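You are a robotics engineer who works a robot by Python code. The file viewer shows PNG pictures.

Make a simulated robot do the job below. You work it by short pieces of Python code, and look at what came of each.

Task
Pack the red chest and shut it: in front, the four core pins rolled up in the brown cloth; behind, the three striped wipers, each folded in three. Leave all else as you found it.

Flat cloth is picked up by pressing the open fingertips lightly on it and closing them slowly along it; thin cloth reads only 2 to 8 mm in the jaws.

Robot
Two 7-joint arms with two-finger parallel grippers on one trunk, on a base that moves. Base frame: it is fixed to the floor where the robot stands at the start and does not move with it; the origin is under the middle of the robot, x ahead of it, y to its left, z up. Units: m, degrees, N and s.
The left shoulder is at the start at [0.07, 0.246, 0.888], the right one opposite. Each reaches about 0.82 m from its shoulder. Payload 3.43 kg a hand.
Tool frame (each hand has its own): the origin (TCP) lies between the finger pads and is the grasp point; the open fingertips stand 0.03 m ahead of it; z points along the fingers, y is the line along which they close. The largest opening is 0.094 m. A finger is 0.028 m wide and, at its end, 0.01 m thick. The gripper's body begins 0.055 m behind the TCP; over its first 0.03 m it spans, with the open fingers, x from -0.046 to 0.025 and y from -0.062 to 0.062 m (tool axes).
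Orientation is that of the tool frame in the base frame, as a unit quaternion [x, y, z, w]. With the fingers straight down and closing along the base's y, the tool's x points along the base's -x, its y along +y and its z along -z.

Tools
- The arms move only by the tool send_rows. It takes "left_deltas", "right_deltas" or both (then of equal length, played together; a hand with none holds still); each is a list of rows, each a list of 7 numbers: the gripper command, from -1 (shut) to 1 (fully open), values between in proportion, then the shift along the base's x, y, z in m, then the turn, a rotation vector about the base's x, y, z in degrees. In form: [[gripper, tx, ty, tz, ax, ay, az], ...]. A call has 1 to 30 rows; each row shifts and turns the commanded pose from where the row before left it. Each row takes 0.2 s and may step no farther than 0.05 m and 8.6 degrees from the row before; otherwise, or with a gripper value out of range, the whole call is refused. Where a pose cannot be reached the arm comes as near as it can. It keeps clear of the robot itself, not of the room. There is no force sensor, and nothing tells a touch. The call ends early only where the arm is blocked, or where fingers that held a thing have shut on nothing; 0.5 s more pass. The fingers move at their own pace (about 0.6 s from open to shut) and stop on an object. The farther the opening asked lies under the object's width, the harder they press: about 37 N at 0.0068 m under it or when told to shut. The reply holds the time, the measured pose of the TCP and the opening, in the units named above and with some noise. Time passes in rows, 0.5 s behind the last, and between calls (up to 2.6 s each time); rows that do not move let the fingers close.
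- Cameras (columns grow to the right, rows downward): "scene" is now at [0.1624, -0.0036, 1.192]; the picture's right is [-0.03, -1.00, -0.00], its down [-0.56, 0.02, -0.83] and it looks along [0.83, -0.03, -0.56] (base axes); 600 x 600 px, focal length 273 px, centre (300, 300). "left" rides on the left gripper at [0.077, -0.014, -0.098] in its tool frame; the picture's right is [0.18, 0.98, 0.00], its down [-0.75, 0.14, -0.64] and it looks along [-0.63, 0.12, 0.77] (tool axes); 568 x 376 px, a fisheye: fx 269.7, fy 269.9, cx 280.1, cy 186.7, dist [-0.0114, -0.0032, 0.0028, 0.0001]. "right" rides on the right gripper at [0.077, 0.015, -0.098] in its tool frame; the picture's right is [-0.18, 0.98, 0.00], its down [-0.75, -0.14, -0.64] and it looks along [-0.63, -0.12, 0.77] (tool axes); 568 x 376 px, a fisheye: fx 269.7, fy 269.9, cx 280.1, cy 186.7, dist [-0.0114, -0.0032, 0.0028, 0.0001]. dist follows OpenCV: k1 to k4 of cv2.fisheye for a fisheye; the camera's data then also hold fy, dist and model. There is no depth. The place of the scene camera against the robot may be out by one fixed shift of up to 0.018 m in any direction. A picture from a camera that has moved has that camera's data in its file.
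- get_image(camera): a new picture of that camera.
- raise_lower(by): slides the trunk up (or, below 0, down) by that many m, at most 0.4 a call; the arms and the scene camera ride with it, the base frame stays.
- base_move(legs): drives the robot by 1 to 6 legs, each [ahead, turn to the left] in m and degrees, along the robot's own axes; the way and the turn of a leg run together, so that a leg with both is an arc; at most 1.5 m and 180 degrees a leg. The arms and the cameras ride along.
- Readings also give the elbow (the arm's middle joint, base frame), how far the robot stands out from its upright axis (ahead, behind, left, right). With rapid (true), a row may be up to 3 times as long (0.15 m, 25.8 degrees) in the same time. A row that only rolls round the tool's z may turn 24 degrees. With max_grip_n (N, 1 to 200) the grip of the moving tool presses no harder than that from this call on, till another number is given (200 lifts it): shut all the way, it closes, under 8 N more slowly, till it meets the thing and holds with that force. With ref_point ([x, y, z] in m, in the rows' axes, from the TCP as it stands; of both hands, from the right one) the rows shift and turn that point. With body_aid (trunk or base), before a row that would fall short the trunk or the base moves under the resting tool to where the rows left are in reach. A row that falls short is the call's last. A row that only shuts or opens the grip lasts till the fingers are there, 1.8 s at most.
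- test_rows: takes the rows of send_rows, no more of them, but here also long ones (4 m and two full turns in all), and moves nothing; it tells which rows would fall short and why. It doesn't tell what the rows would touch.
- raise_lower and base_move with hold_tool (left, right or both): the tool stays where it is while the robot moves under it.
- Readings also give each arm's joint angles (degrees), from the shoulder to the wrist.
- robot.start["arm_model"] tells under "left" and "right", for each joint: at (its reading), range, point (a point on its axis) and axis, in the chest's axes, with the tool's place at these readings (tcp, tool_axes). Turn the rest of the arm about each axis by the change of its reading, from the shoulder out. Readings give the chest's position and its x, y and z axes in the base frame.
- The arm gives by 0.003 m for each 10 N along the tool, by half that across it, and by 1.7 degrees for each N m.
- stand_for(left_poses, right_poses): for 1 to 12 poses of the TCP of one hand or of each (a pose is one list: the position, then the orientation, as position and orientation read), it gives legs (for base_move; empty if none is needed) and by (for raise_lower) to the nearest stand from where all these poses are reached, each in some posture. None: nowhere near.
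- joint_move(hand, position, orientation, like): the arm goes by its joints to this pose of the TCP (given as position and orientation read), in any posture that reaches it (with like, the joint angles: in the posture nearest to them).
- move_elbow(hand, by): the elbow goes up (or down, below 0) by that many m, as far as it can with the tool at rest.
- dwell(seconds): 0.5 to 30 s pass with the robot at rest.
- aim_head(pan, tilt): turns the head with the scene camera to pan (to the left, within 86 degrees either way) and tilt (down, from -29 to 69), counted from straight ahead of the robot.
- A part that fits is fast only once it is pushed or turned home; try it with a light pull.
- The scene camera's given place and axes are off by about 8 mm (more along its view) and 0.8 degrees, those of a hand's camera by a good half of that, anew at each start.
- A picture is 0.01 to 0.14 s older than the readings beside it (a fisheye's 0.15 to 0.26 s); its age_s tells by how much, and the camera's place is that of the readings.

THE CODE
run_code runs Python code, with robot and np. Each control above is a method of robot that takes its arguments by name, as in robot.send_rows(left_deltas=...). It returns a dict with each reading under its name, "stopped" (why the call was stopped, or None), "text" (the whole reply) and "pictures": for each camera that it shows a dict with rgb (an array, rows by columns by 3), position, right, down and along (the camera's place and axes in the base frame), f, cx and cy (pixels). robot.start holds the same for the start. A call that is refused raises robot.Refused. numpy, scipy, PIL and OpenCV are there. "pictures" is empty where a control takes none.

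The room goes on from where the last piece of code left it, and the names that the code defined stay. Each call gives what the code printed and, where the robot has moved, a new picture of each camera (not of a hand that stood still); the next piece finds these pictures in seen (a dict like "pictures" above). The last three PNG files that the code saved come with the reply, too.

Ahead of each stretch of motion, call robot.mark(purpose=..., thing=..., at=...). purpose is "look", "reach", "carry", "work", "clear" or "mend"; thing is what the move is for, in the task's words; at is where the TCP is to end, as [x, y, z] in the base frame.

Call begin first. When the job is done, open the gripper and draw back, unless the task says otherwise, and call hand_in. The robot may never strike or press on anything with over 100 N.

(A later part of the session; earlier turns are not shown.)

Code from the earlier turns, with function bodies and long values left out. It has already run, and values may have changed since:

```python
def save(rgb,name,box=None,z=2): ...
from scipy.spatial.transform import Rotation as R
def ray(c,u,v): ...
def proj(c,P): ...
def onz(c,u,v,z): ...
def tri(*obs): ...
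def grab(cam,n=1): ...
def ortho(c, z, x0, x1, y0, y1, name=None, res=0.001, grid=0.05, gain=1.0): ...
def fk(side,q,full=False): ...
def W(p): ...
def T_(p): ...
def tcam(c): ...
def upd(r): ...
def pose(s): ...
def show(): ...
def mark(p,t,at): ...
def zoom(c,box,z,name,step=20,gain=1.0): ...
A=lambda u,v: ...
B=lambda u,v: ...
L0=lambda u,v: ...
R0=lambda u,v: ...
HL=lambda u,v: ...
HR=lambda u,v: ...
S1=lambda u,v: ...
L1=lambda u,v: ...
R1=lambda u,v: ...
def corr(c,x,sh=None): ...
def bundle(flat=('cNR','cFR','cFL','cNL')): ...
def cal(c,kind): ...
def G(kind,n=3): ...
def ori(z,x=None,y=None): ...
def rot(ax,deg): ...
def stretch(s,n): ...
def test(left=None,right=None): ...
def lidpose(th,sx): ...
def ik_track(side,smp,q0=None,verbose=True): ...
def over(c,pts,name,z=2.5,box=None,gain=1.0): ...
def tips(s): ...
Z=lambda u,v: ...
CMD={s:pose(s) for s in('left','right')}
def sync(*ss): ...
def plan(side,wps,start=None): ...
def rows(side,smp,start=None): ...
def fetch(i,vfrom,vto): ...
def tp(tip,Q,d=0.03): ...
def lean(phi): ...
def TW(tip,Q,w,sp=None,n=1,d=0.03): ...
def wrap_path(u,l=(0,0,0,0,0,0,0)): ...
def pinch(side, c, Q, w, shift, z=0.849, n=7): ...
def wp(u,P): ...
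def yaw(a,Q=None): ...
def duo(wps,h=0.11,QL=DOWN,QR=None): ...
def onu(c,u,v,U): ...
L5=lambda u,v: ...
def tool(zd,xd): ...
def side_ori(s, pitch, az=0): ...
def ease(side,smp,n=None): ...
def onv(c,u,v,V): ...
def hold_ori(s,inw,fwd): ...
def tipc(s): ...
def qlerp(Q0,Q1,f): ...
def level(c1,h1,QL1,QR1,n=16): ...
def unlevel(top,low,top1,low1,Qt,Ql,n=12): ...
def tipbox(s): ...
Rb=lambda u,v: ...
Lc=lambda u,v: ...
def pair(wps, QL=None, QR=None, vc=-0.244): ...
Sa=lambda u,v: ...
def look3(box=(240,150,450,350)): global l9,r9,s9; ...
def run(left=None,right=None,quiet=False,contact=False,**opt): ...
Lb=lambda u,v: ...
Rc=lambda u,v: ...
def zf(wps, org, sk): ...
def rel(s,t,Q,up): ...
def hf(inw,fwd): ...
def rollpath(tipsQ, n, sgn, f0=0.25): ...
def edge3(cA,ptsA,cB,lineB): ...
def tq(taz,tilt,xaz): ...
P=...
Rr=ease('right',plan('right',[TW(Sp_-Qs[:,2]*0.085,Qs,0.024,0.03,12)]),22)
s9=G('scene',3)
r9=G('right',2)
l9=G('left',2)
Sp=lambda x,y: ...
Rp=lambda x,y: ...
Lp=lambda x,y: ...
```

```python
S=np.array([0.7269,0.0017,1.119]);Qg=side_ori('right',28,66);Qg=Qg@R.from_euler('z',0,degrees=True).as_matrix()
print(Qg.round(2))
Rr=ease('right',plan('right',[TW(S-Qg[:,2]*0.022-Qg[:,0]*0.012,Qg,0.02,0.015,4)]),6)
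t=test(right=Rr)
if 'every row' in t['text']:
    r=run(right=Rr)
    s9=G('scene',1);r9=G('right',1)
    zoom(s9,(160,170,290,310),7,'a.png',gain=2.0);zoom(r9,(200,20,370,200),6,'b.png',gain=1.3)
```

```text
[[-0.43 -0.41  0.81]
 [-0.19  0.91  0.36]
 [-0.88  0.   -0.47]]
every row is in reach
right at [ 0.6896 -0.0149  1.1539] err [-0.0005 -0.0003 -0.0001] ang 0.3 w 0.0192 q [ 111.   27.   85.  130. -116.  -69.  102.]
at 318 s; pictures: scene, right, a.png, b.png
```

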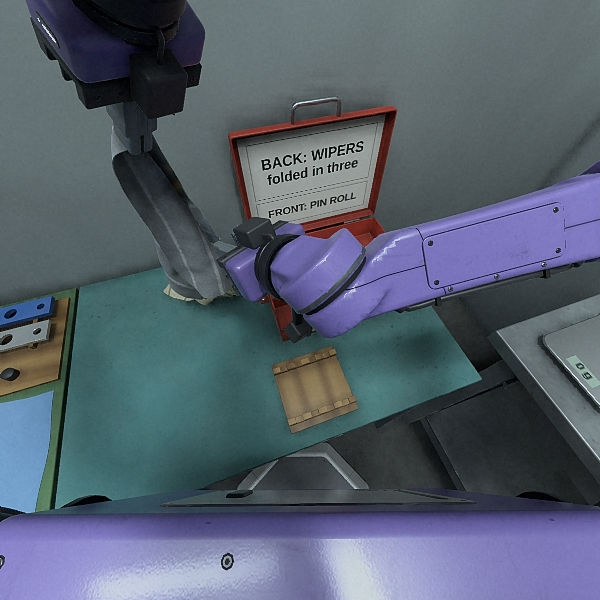

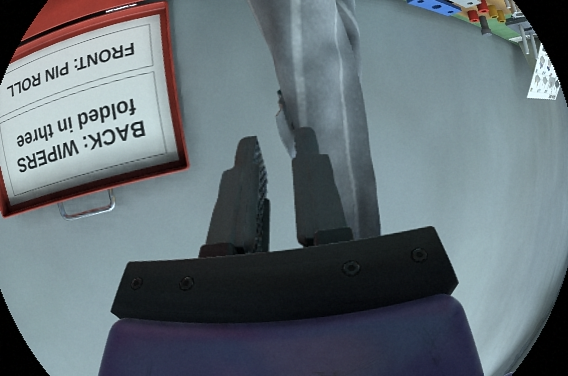

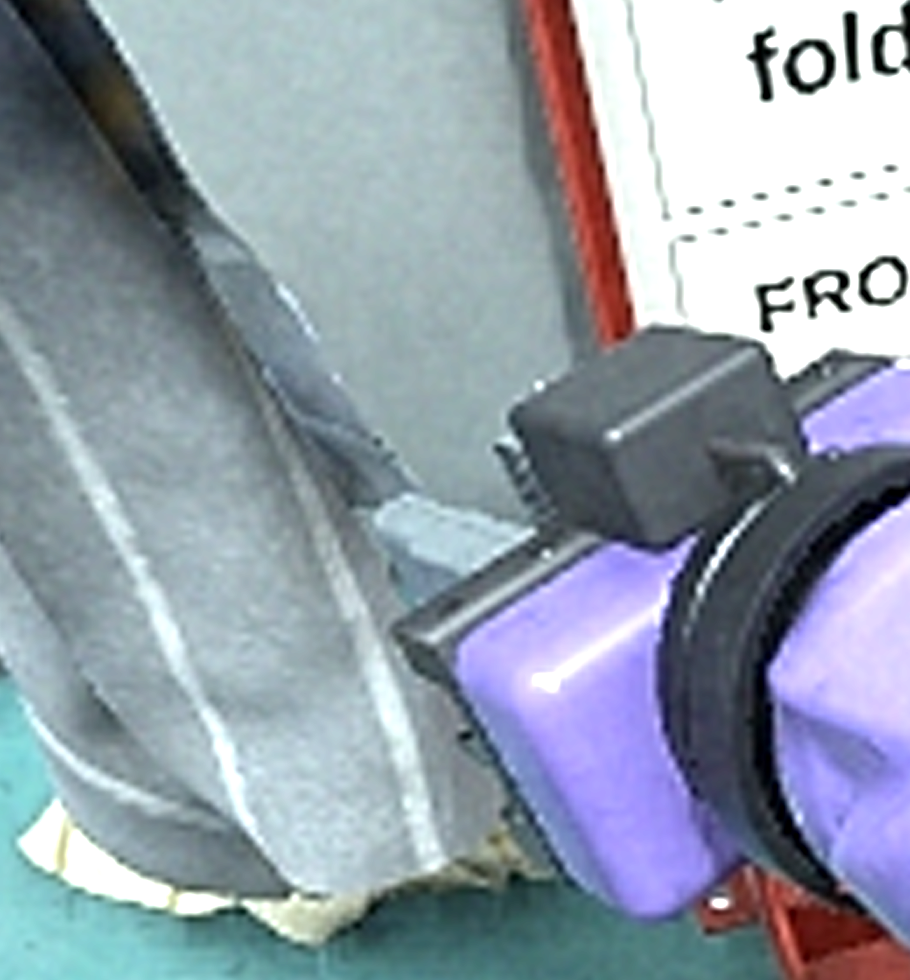

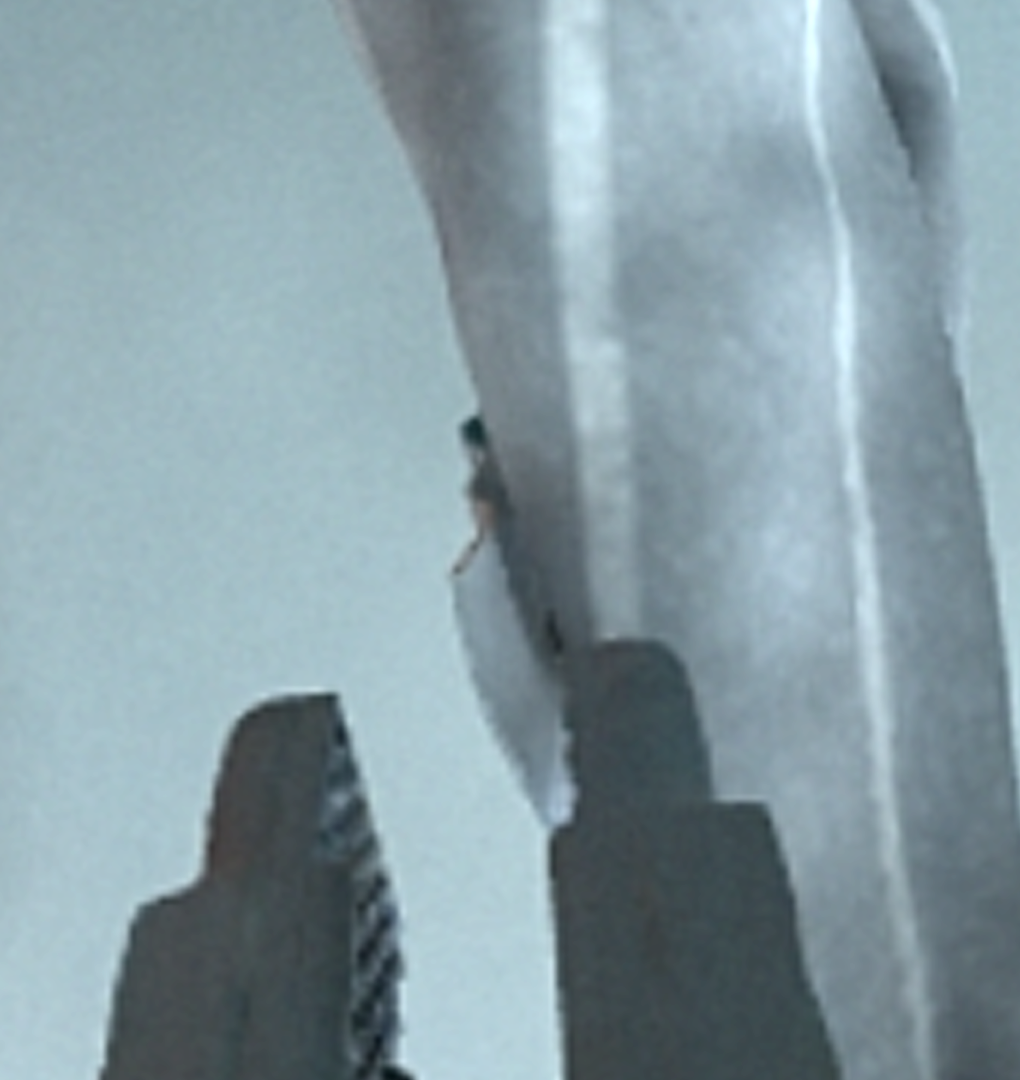

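```python
p,Q=pose('right');T=lambda X:(Q.T@(np.array(X)-p)).round(4)
print('S pred px',(proj(r9,S)-[200,20])*6,T(S))
def onplane(c,u,v,p0,n):
    o,d=ray(c,u,v);return o+d*((p0-o)@n)/(d@n)
for px in[(452,575),(465,680),(510,770),(550,825),(485,535),(475,425),(565,690),(500,550)]:
    print(px,[T(onplane(r9,200+px[0]/6,20+px[1]/6,p+Q[:,2]*zz,Q[:,2])) for zz in(0.052,0.07,0.09)])
print(tri((r9,200+452/6,20+575/6),(s9,140+597/7,150+695/7)))
```

```text
S pred px [456.4569 567.4754] [ 0.0118 -0.0001  0.0524]
(452, 575) [array([ 0.0112, -0.0006,  0.052 ]), array([ 0.0032, -0.0025,  0.07  ]), array([-0.0058, -0.0046,  0.09  ])]
(465, 680) [array([-0.001 , -0.0017,  0.052 ]), array([-0.0106, -0.0037,  0.07  ]), array([-0.0212, -0.0059,  0.09  ])]
(510, 770) [array([-0.0129,  0.001 ,  0.052 ]), array([-0.0239, -0.0007,  0.07  ]), array([-0.036 , -0.0026,  0.09  ])]
(550, 825) [array([-0.0209,  0.0041,  0.052 ]), array([-0.0328,  0.0028,  0.07  ]), array([-0.046 ,  0.0013,  0.09  ])]
(485, 535) [array([0.015 , 0.0035, 0.052 ]), array([0.0074, 0.0021, 0.07  ]), array([-0.0011,  0.0006,  0.09  ])]
(475, 425) [array([0.0268, 0.0047, 0.052 ]), array([0.0206, 0.0035, 0.07  ]), array([0.0137, 0.0021, 0.09  ])]
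(565, 690) [array([-0.0042,  0.0085,  0.052 ]), array([-0.0141,  0.0077,  0.07  ]), array([-0.0251,  0.0068,  0.09  ])]
(500, 550) [array([0.0131, 0.0047, 0.052 ]), array([0.0052, 0.0034, 0.07  ]), array([-0.0035,  0.002 ,  0.09  ])]
(array([0.7262, 0.0014, 1.1196]), [0.0005, 0.0005])
at 318 s; pictures: none, as the robot has not moved
```

```python
p,Q=CMD['right'];p1=p+Q@[0.001,0.0005,0.044]
Rr=plan('right',[(p1,Q,0.019,0.012,4),(None,None,0,None,3),(None,None,0,None,1)])
t=test(right=Rr)
if 'every row' in t['text']:
    mark('reach','grey striped wiper, its second corner',p1)
    r=run(right=Rr)
    s9=G('scene',1);r9=G('right',1)
    zoom(s9,(110,100,290,310),5,'a.png',gain=2.0);zoom(r9,(200,20,370,200),6,'b.png',gain=1.3)
    print(np.linalg.norm(tipc('left')-tipc('right')))
```

```text
every row is in reach
right at [0.7238 0.0014 1.1321] err [-0.0012  0.     -0.0004] ang 0.2 w 0.0019 q [ 107.   21.   83.  123. -121.  -67.  100.]
0.16855051221492592
at 320 s; pictures: scene, right, a.png, b.png
```

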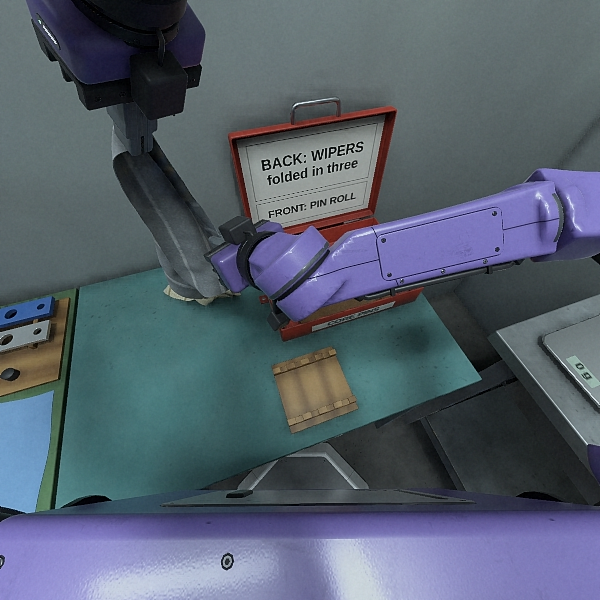

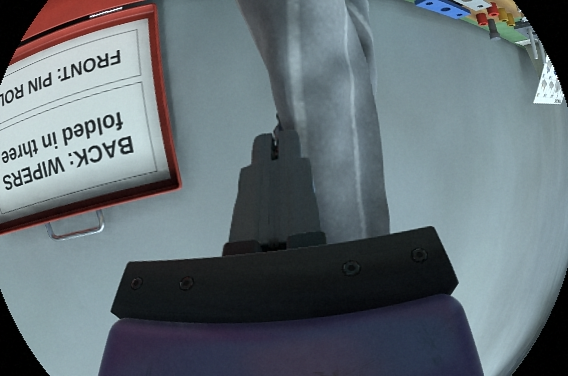

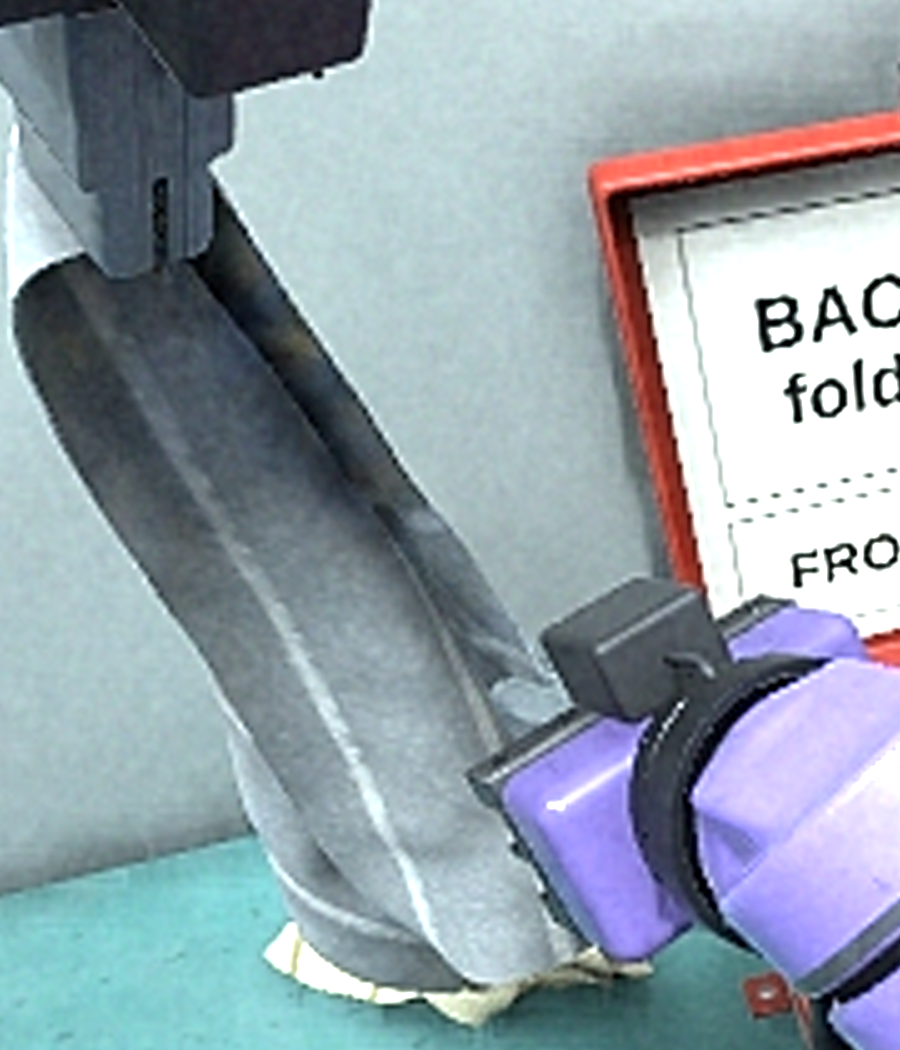

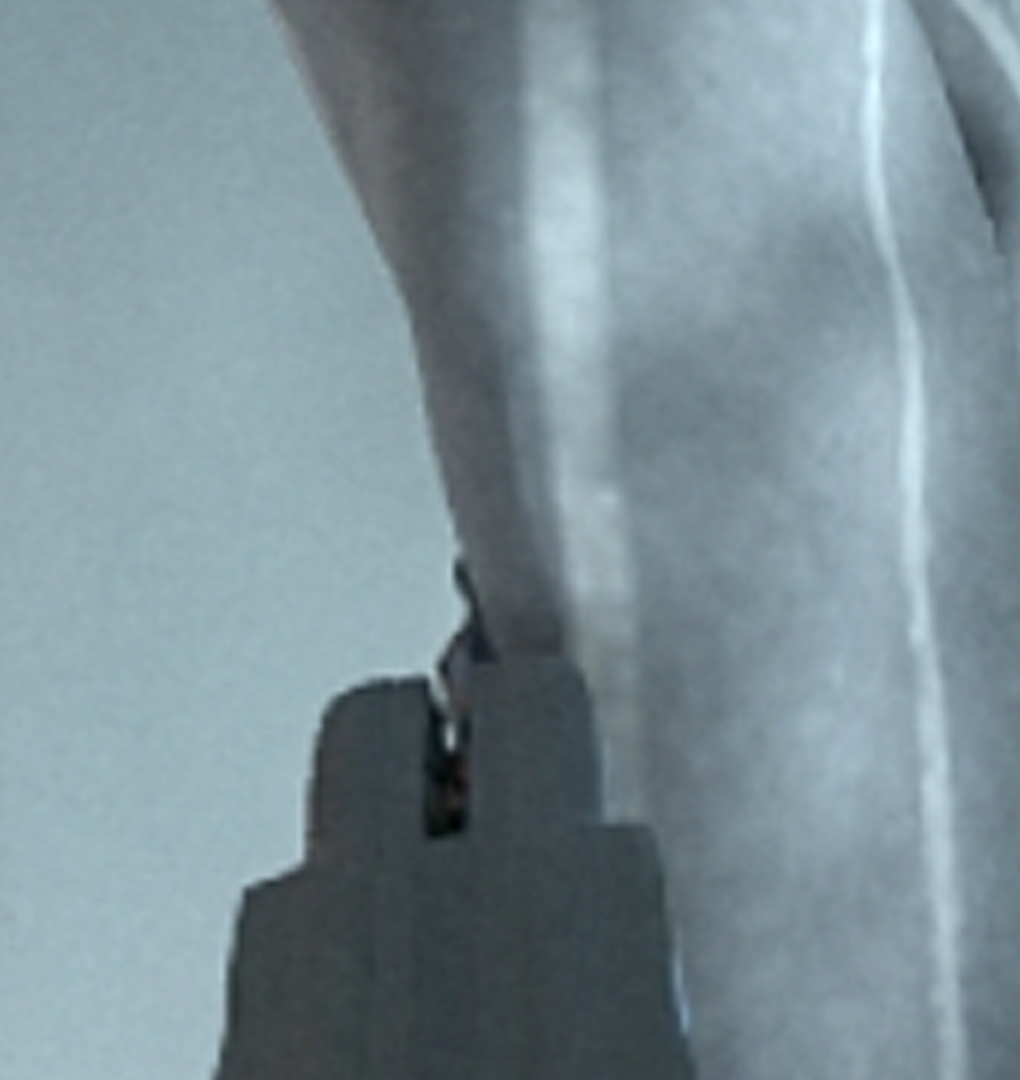

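```python
L,Rr=level((0.775,-0.235,1.235),0.100,hf(4,32),hold_ori('right',20,32),n=20)
for a,b in list(zip(L,Rr))[::3]:
    ta,tb=a[0]+a[1][:,2]*.03,b[0]+b[1][:,2]*.03;print(ta.round(3),tb.round(3),round(np.linalg.norm(ta-tb),3),'low',round(max(tb[2]-.31,ta[2]-.37),3))
t=test(left=L,right=Rr)
```

```text
[0.75  0.059 1.28 ] [0.749 0.01  1.119] 0.169 low 0.91
[0.752 0.05  1.288] [ 0.751 -0.015  1.125] 0.175 low 0.918
[0.755 0.029 1.3  ] [ 0.754 -0.069  1.14 ] 0.188 low 0.93
[0.759 0.005 1.305] [ 0.759 -0.132  1.16 ] 0.2 low 0.935
[ 0.763 -0.025  1.297] [ 0.763 -0.189  1.183] 0.2 low 0.927
[ 0.767 -0.058  1.282] [ 0.767 -0.242  1.204] 0.2 low 0.912
[ 0.771 -0.095  1.26 ] [ 0.771 -0.291  1.221] 0.2 low 0.911
[ 0.774 -0.125  1.242] [ 0.774 -0.324  1.232] 0.2 low 0.922
[ 0.775 -0.135  1.235] [ 0.775 -0.335  1.235] 0.2 low 0.925
every row is in reach
at 320 s; pictures: scene
```

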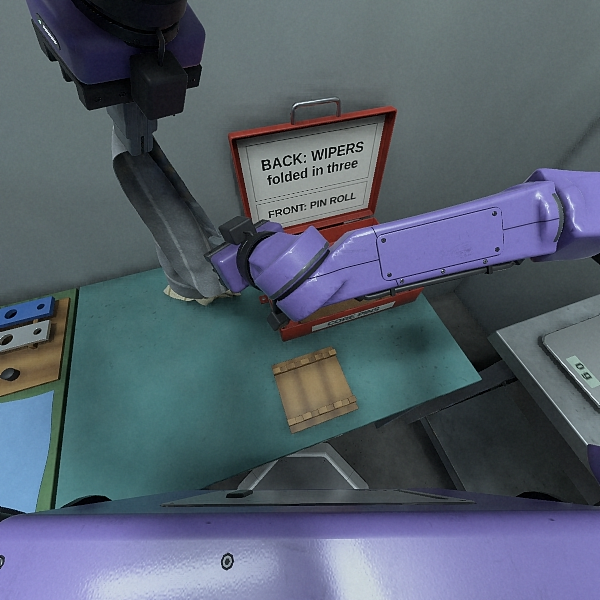

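```python
def level2(c1,h1,QL1,QR1,n=16,pw=1.5):
    l0,r0=tipc('left'),tipc('right');c0=(l0+r0)/2;e0=(l0-r0)/2;h0=np.linalg.norm(e0);e0/=h0;e1=np.array([0,1.,0])
    ang=np.arccos(e0@e1);L=[];Rr=[];c1=np.array(c1,float)
    for f in np.linspace(0,1,n+1)[1:]:
        e=(np.sin((1-f)*ang)*e0+np.sin(f*ang)*e1)/np.sin(ang);c=c0+(c1-c0)*f;c[2]=c0[2]+(c1[2]-c0[2])*np.sin(f*np.pi/2)+0.012*np.sin(f*np.pi);h=h0+(h1-h0)*f**pw
        L.append(TW(c+e*h,qlerp(CMD['left'][1],QL1,f),0,1));Rr.append(TW(c-e*h,qlerp(CMD['right'][1],QR1,f),0,1))
    return ease('left',plan('left',L),n+5),ease('right',plan('right',Rr),n+5)
L,Rr=level2((0.775,-0.24,1.235),0.101,hf(4,32),hold_ori('right',20,32),n=19,pw=1.6)
for a,b in list(zip(L,Rr))[::3]+[(L[-1],Rr[-1])]:
    ea=a[0]+a[1]@[0.014,0,0.015];eb=b[0]+b[1]@[-0.014,0,0.012];print(ea.round(3),eb.round(3),round(np.linalg.norm(ea-eb),3))
t=test(left=L,right=Rr)
if 'every row' in t['text']:
    mark('carry','grey striped wiper',L[-1][0])
    r=run(left=L,right=Rr);upd(robot.dwell(seconds=1.0))
    look3((180,60,470,350))
```

```text
[0.754 0.059 1.3  ] [0.741 0.007 1.14 ] 0.169
[0.756 0.045 1.305] [ 0.743 -0.019  1.149] 0.169
[0.759 0.016 1.311] [ 0.747 -0.073  1.168] 0.168
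[ 0.762 -0.018  1.312] [ 0.751 -0.133  1.19 ] 0.168
[ 0.764 -0.052  1.305] [ 0.754 -0.191  1.21 ] 0.168
[ 0.765 -0.088  1.289] [ 0.758 -0.247  1.228] 0.171
[ 0.766 -0.124  1.268] [ 0.761 -0.299  1.243] 0.176
[ 0.766 -0.147  1.252] [ 0.763 -0.328  1.252] 0.181
[ 0.767 -0.152  1.249] [ 0.763 -0.334  1.253] 0.182
every row is in reach
left at [ 0.7599 -0.1366  1.261 ] err [0.0007 0.0003 0.0006] ang 0.1 w 0.0019 q [ 112.   13.  104.   87.  -52. -136. -132.]
right at [ 0.7592 -0.3507  1.2583] err [-0.0008  0.0005 -0.0006] ang 0.4 w 0.0019 q [117.  52.  90.  86. -38. -90. -50.]
at 327 s; pictures: scene, right, left, a.png, b.png, c.png
```

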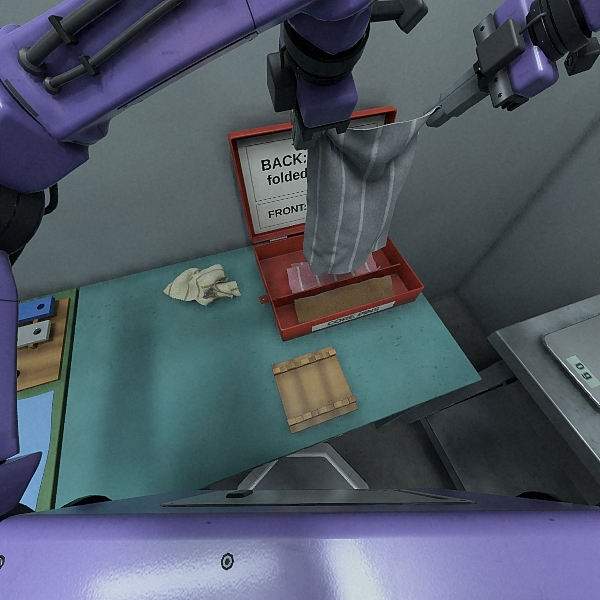

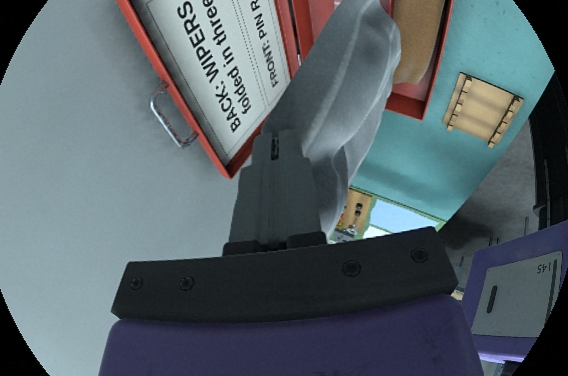

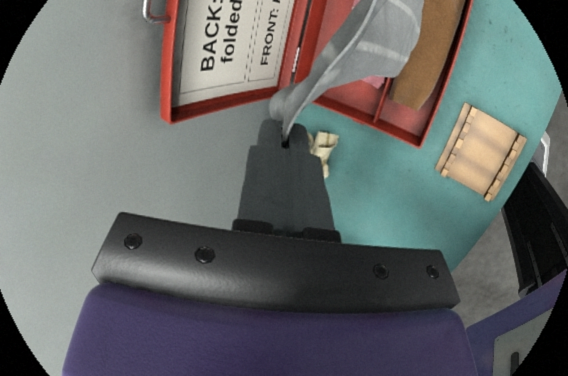

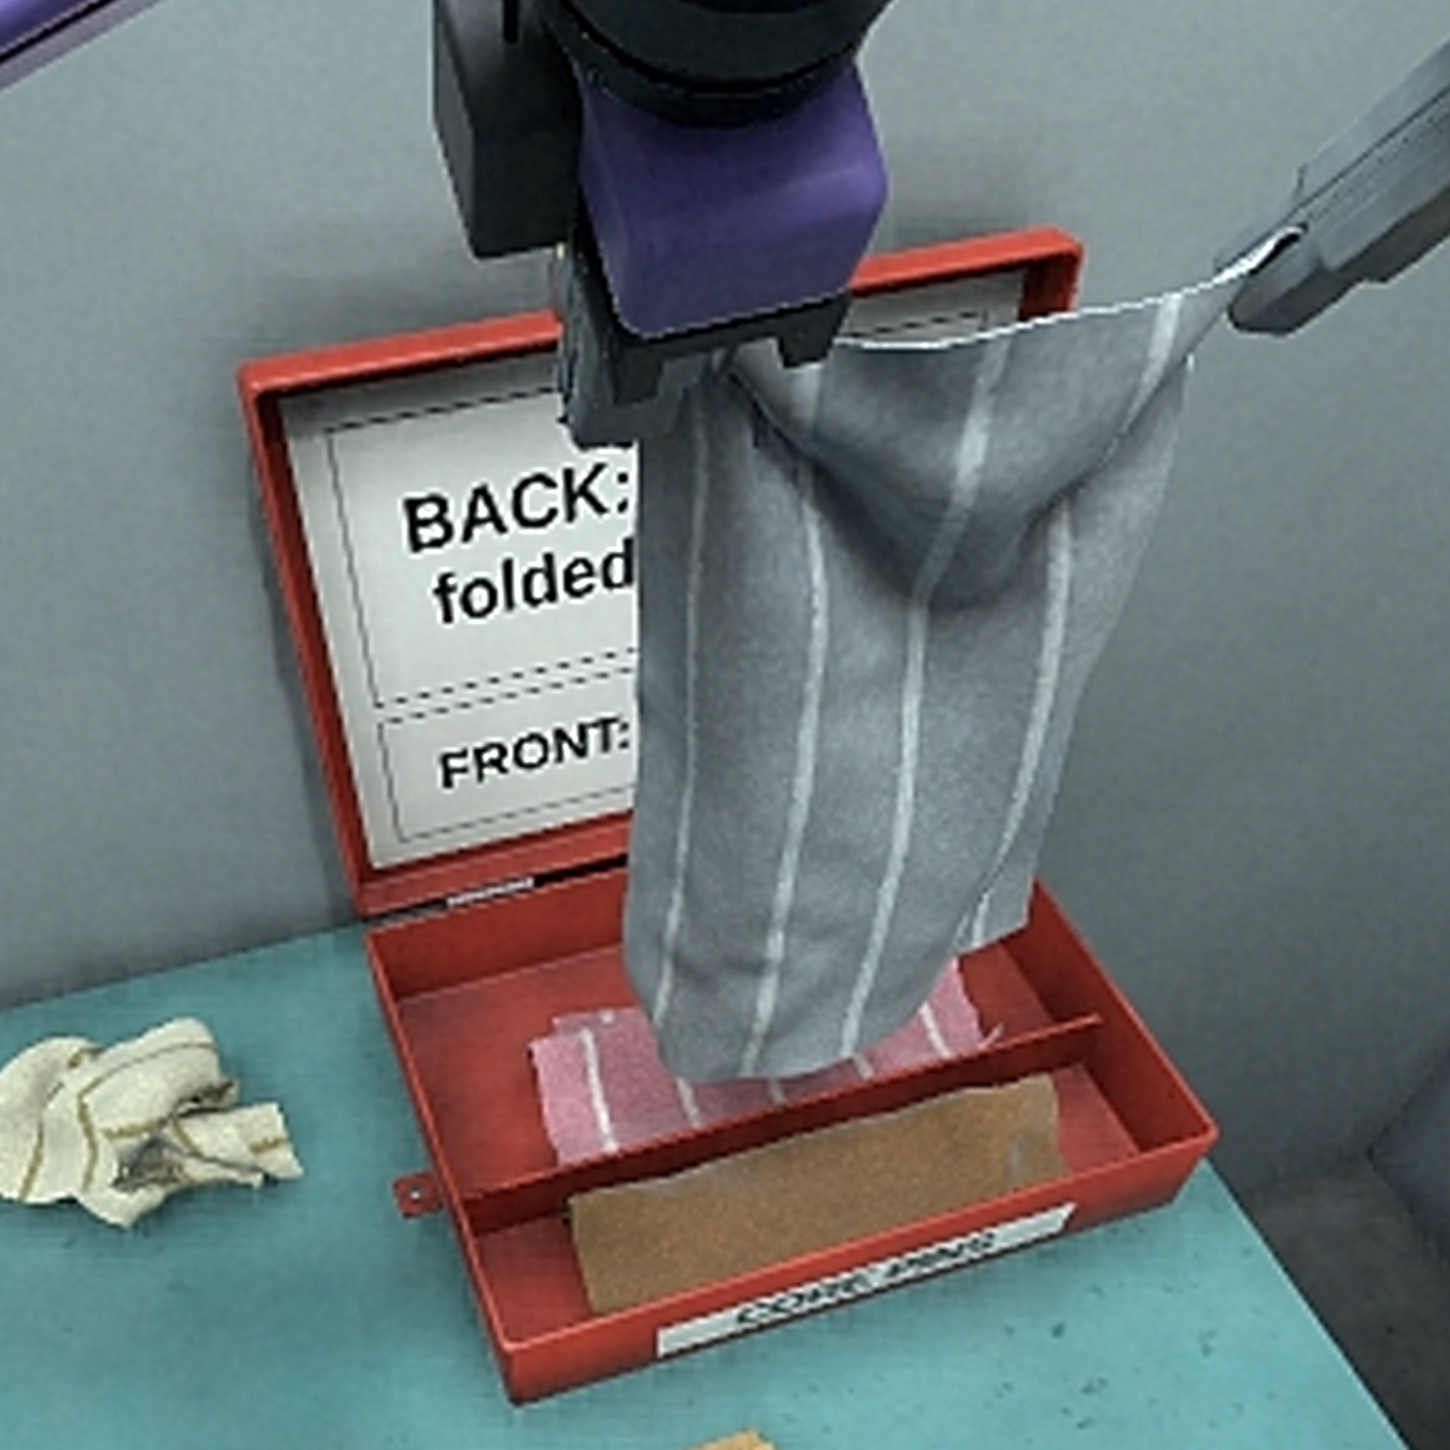

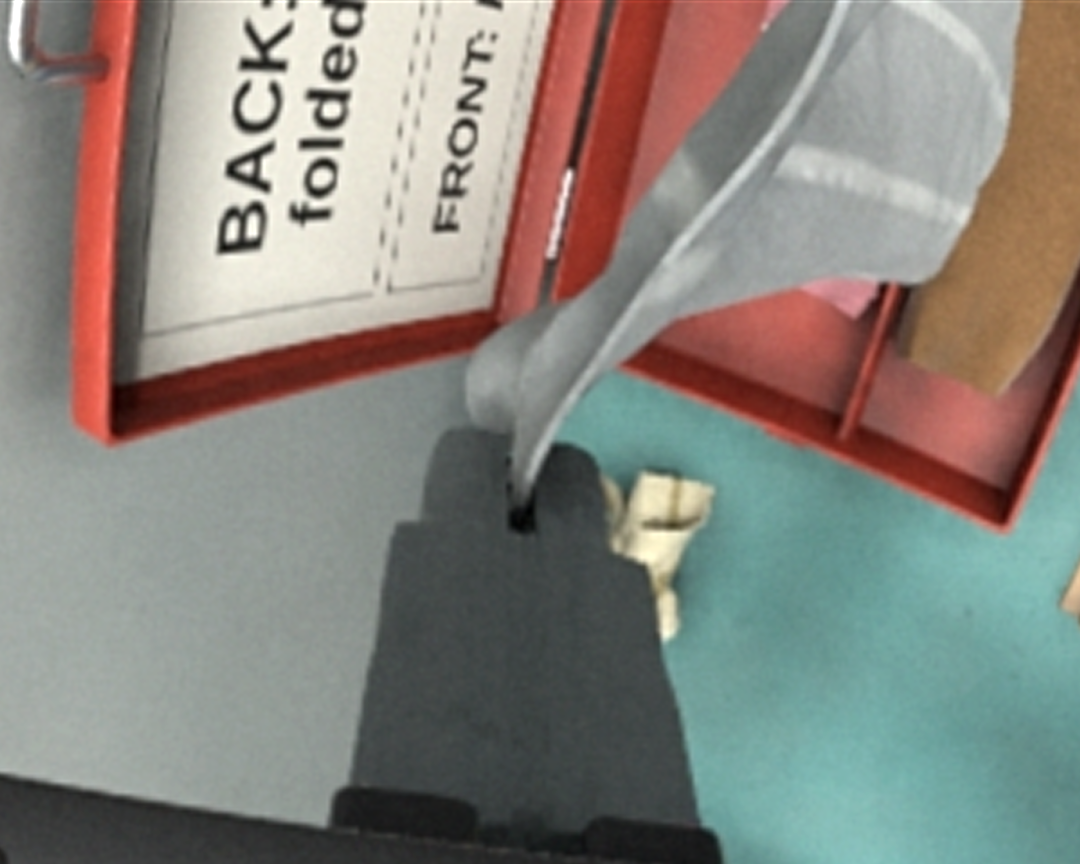

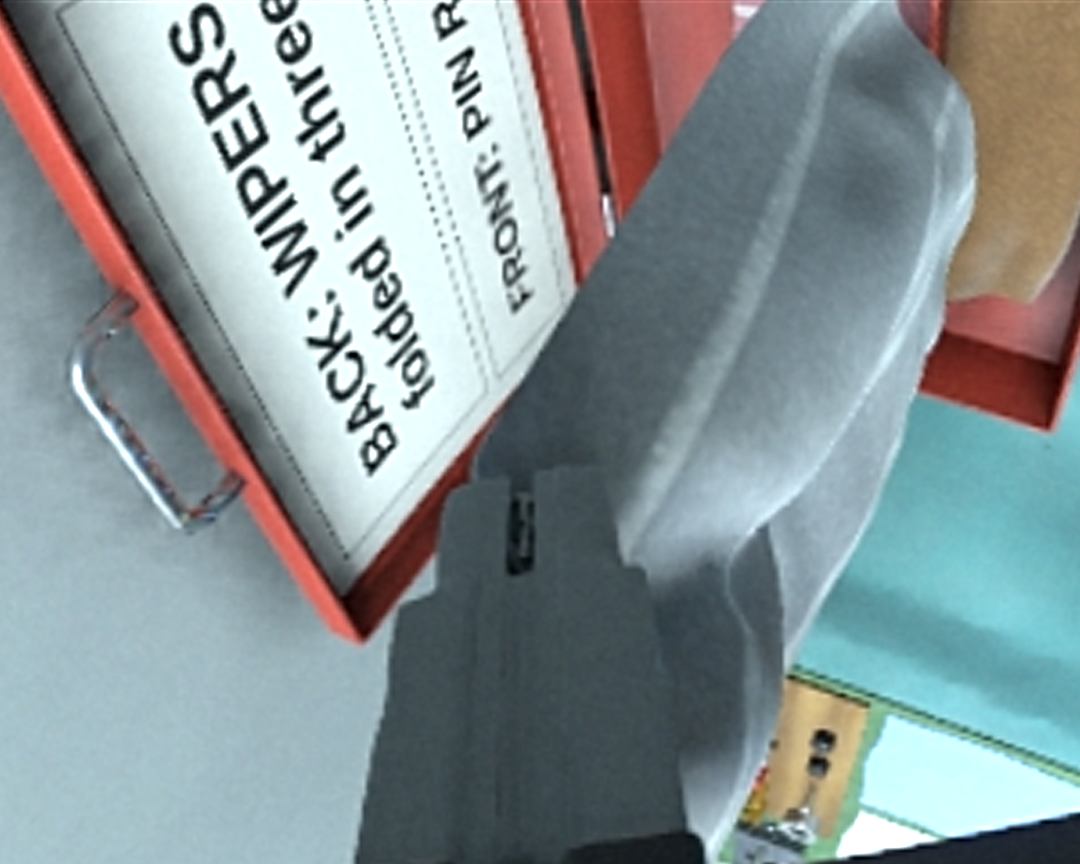

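```python
s9=G('scene',2);l9=G('left',2);r9=G('right',1)
zoom(s9,(295,95,455,285),6,'a.png',gain=1.6);zoom(l9,(250,0,430,160),6,'b.png',gain=1.0)
Sq=lambda x,y:(s9,295+x/6,95+y/6)
over(s9,[pose('left')[0]+pose('left')[1]@[0.014,0,0.015],tipc('left'),pose('right')[0]+pose('right')[1]@[-0.014,0,0.012],tipc('right')],'c.png',6,(295,95,455,285),1.6)
```

```text
at 327 s; pictures: a.png, b.png, c.png
```

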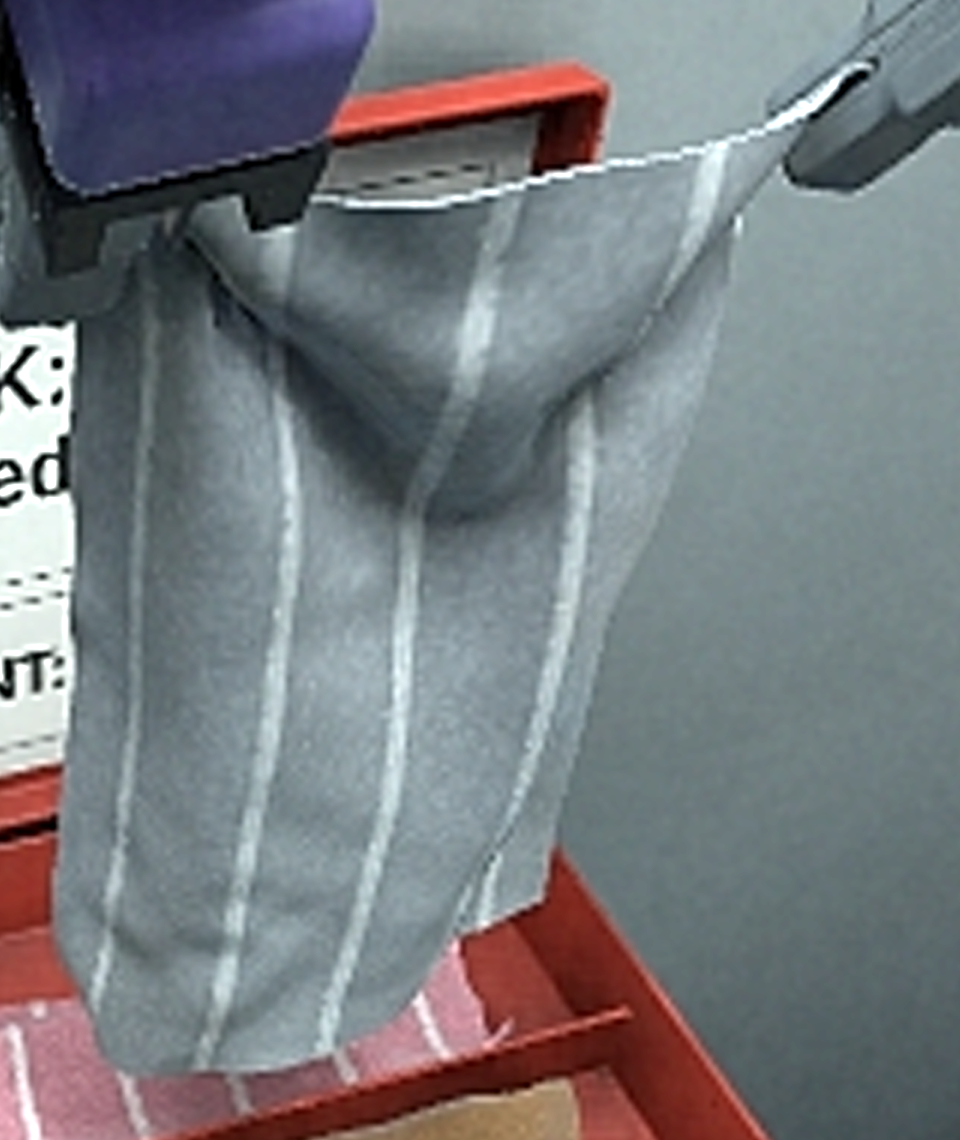

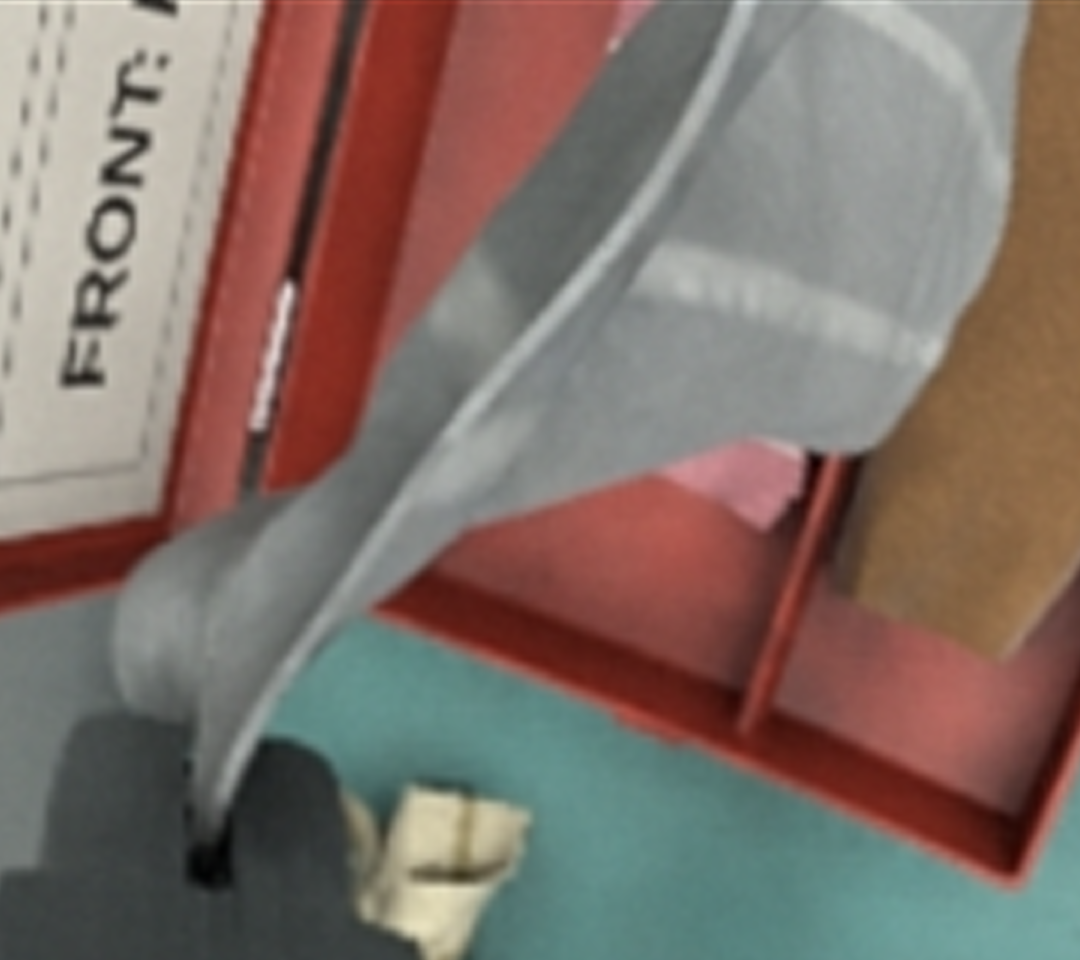

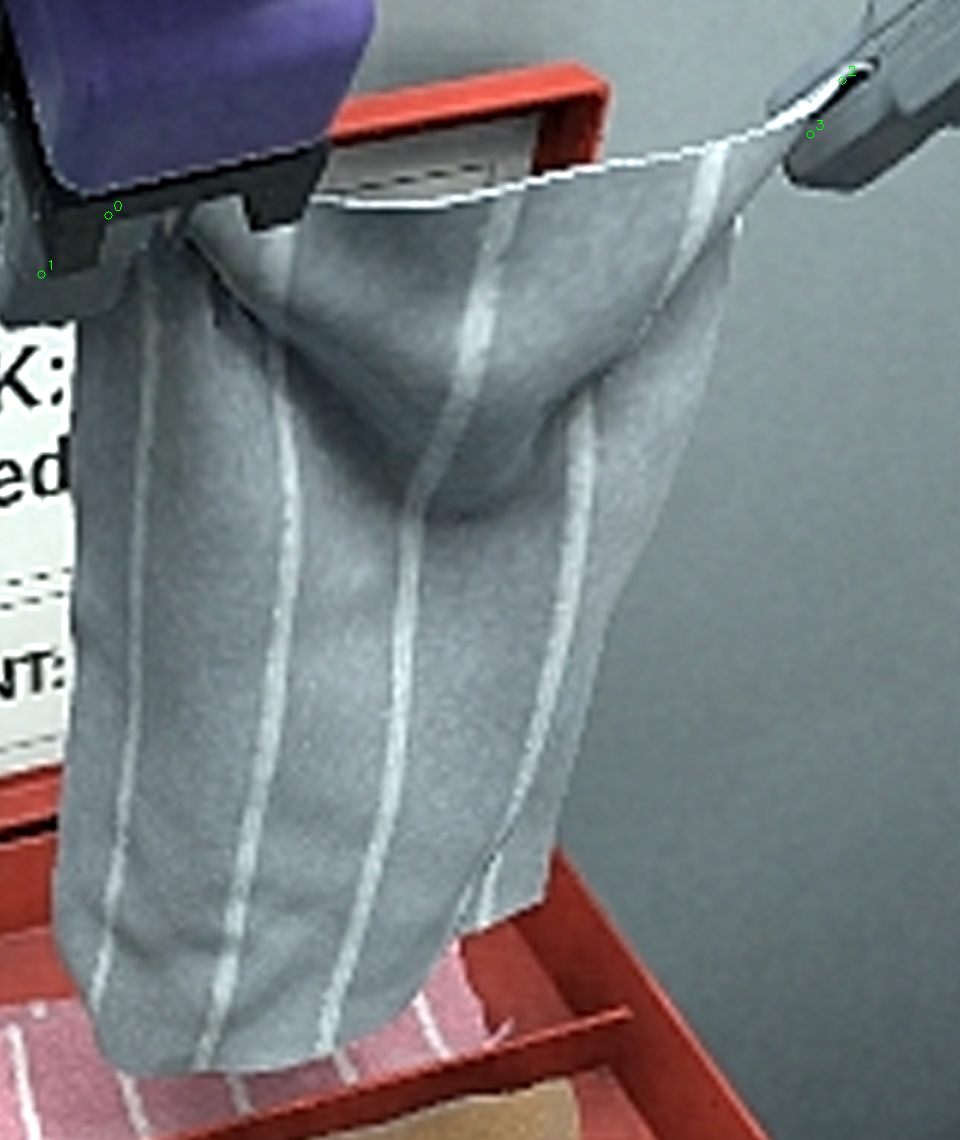

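```python
for px in[(543,898),(478,928),(327,1052),(203,1068),(95,1012),(55,945)]: print(px,onz(*Sq(*px),0.925).round(3))
EL=np.array([0.014,0,0.015]);ER=np.array([-0.014,0,0.012])
def zg(wps,vc=-0.243,sk=0,w=None,start=None):
    # wps: (u, z of the fingertips, free edge length, rows, fwd, inwL, inwR); the edge's exits from the fingers are kept level
    L=[];Rr=[];e2=rot('z',sk)@[0,1,0]
    for u,z,d,n,fw,iL,iR in wps:
        ql,qr=HL(iL,fw),hold_ori('right',iR,fw);c=np.array([u,vc,z])-0.016*np.array([np.sin(np.radians(fw)),0,-np.cos(np.radians(fw))])
        L.append((c+e2*d/2-ql@EL,ql,w,0.045,n));Rr.append((c-e2*d/2-qr@ER,qr,w,0.045,n))
    return dict(left=plan('left',L,start and start['left'][-1]),right=plan('right',Rr,start and start['right'][-1]))
HL=hf
p=zg([(0.83,1.215,0.192,7,24,-6,10)])
p={s:ease(s,p[s],9) for s in p}
t=test(**p)
if 'every row' in t['text']:
    r=run(**p);upd(robot.dwell(seconds=1.0))
    s9=G('scene',1);l9=G('left',1);r9=G('right',1)
    zoom(s9,(270,95,450,305),5.5,'a.png',gain=1.6);zoom(l9,(170,0,430,200),4,'b.png',gain=1.0);zoom(r9,(170,0,430,200),4,'c.png',gain=1.2)
```

```text
(543, 898) [ 0.805 -0.375  0.925]
(478, 928) [ 0.799 -0.341  0.925]
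(327, 1052) [ 0.759 -0.255  0.925]
(203, 1068) [ 0.767 -0.205  0.925]
(95, 1012) [ 0.808 -0.175  0.925]
(55, 945) [ 0.846 -0.172  0.925]
every row is in reach
left at [ 0.8177 -0.1344  1.2451] err [0.0009 0.0002 0.0005] ang 0.2 w 0.0019 q [ 111.    6.  100.   65.  -45. -143. -139.]
right at [ 0.8191 -0.3549  1.2378] err [-0.0006  0.     -0.0004] ang 0.4 w 0.0019 q [116.  36.  85.  67. -40. -99. -47.]
at 331 s; pictures: scene, right, left, a.png, b.png, c.png
```

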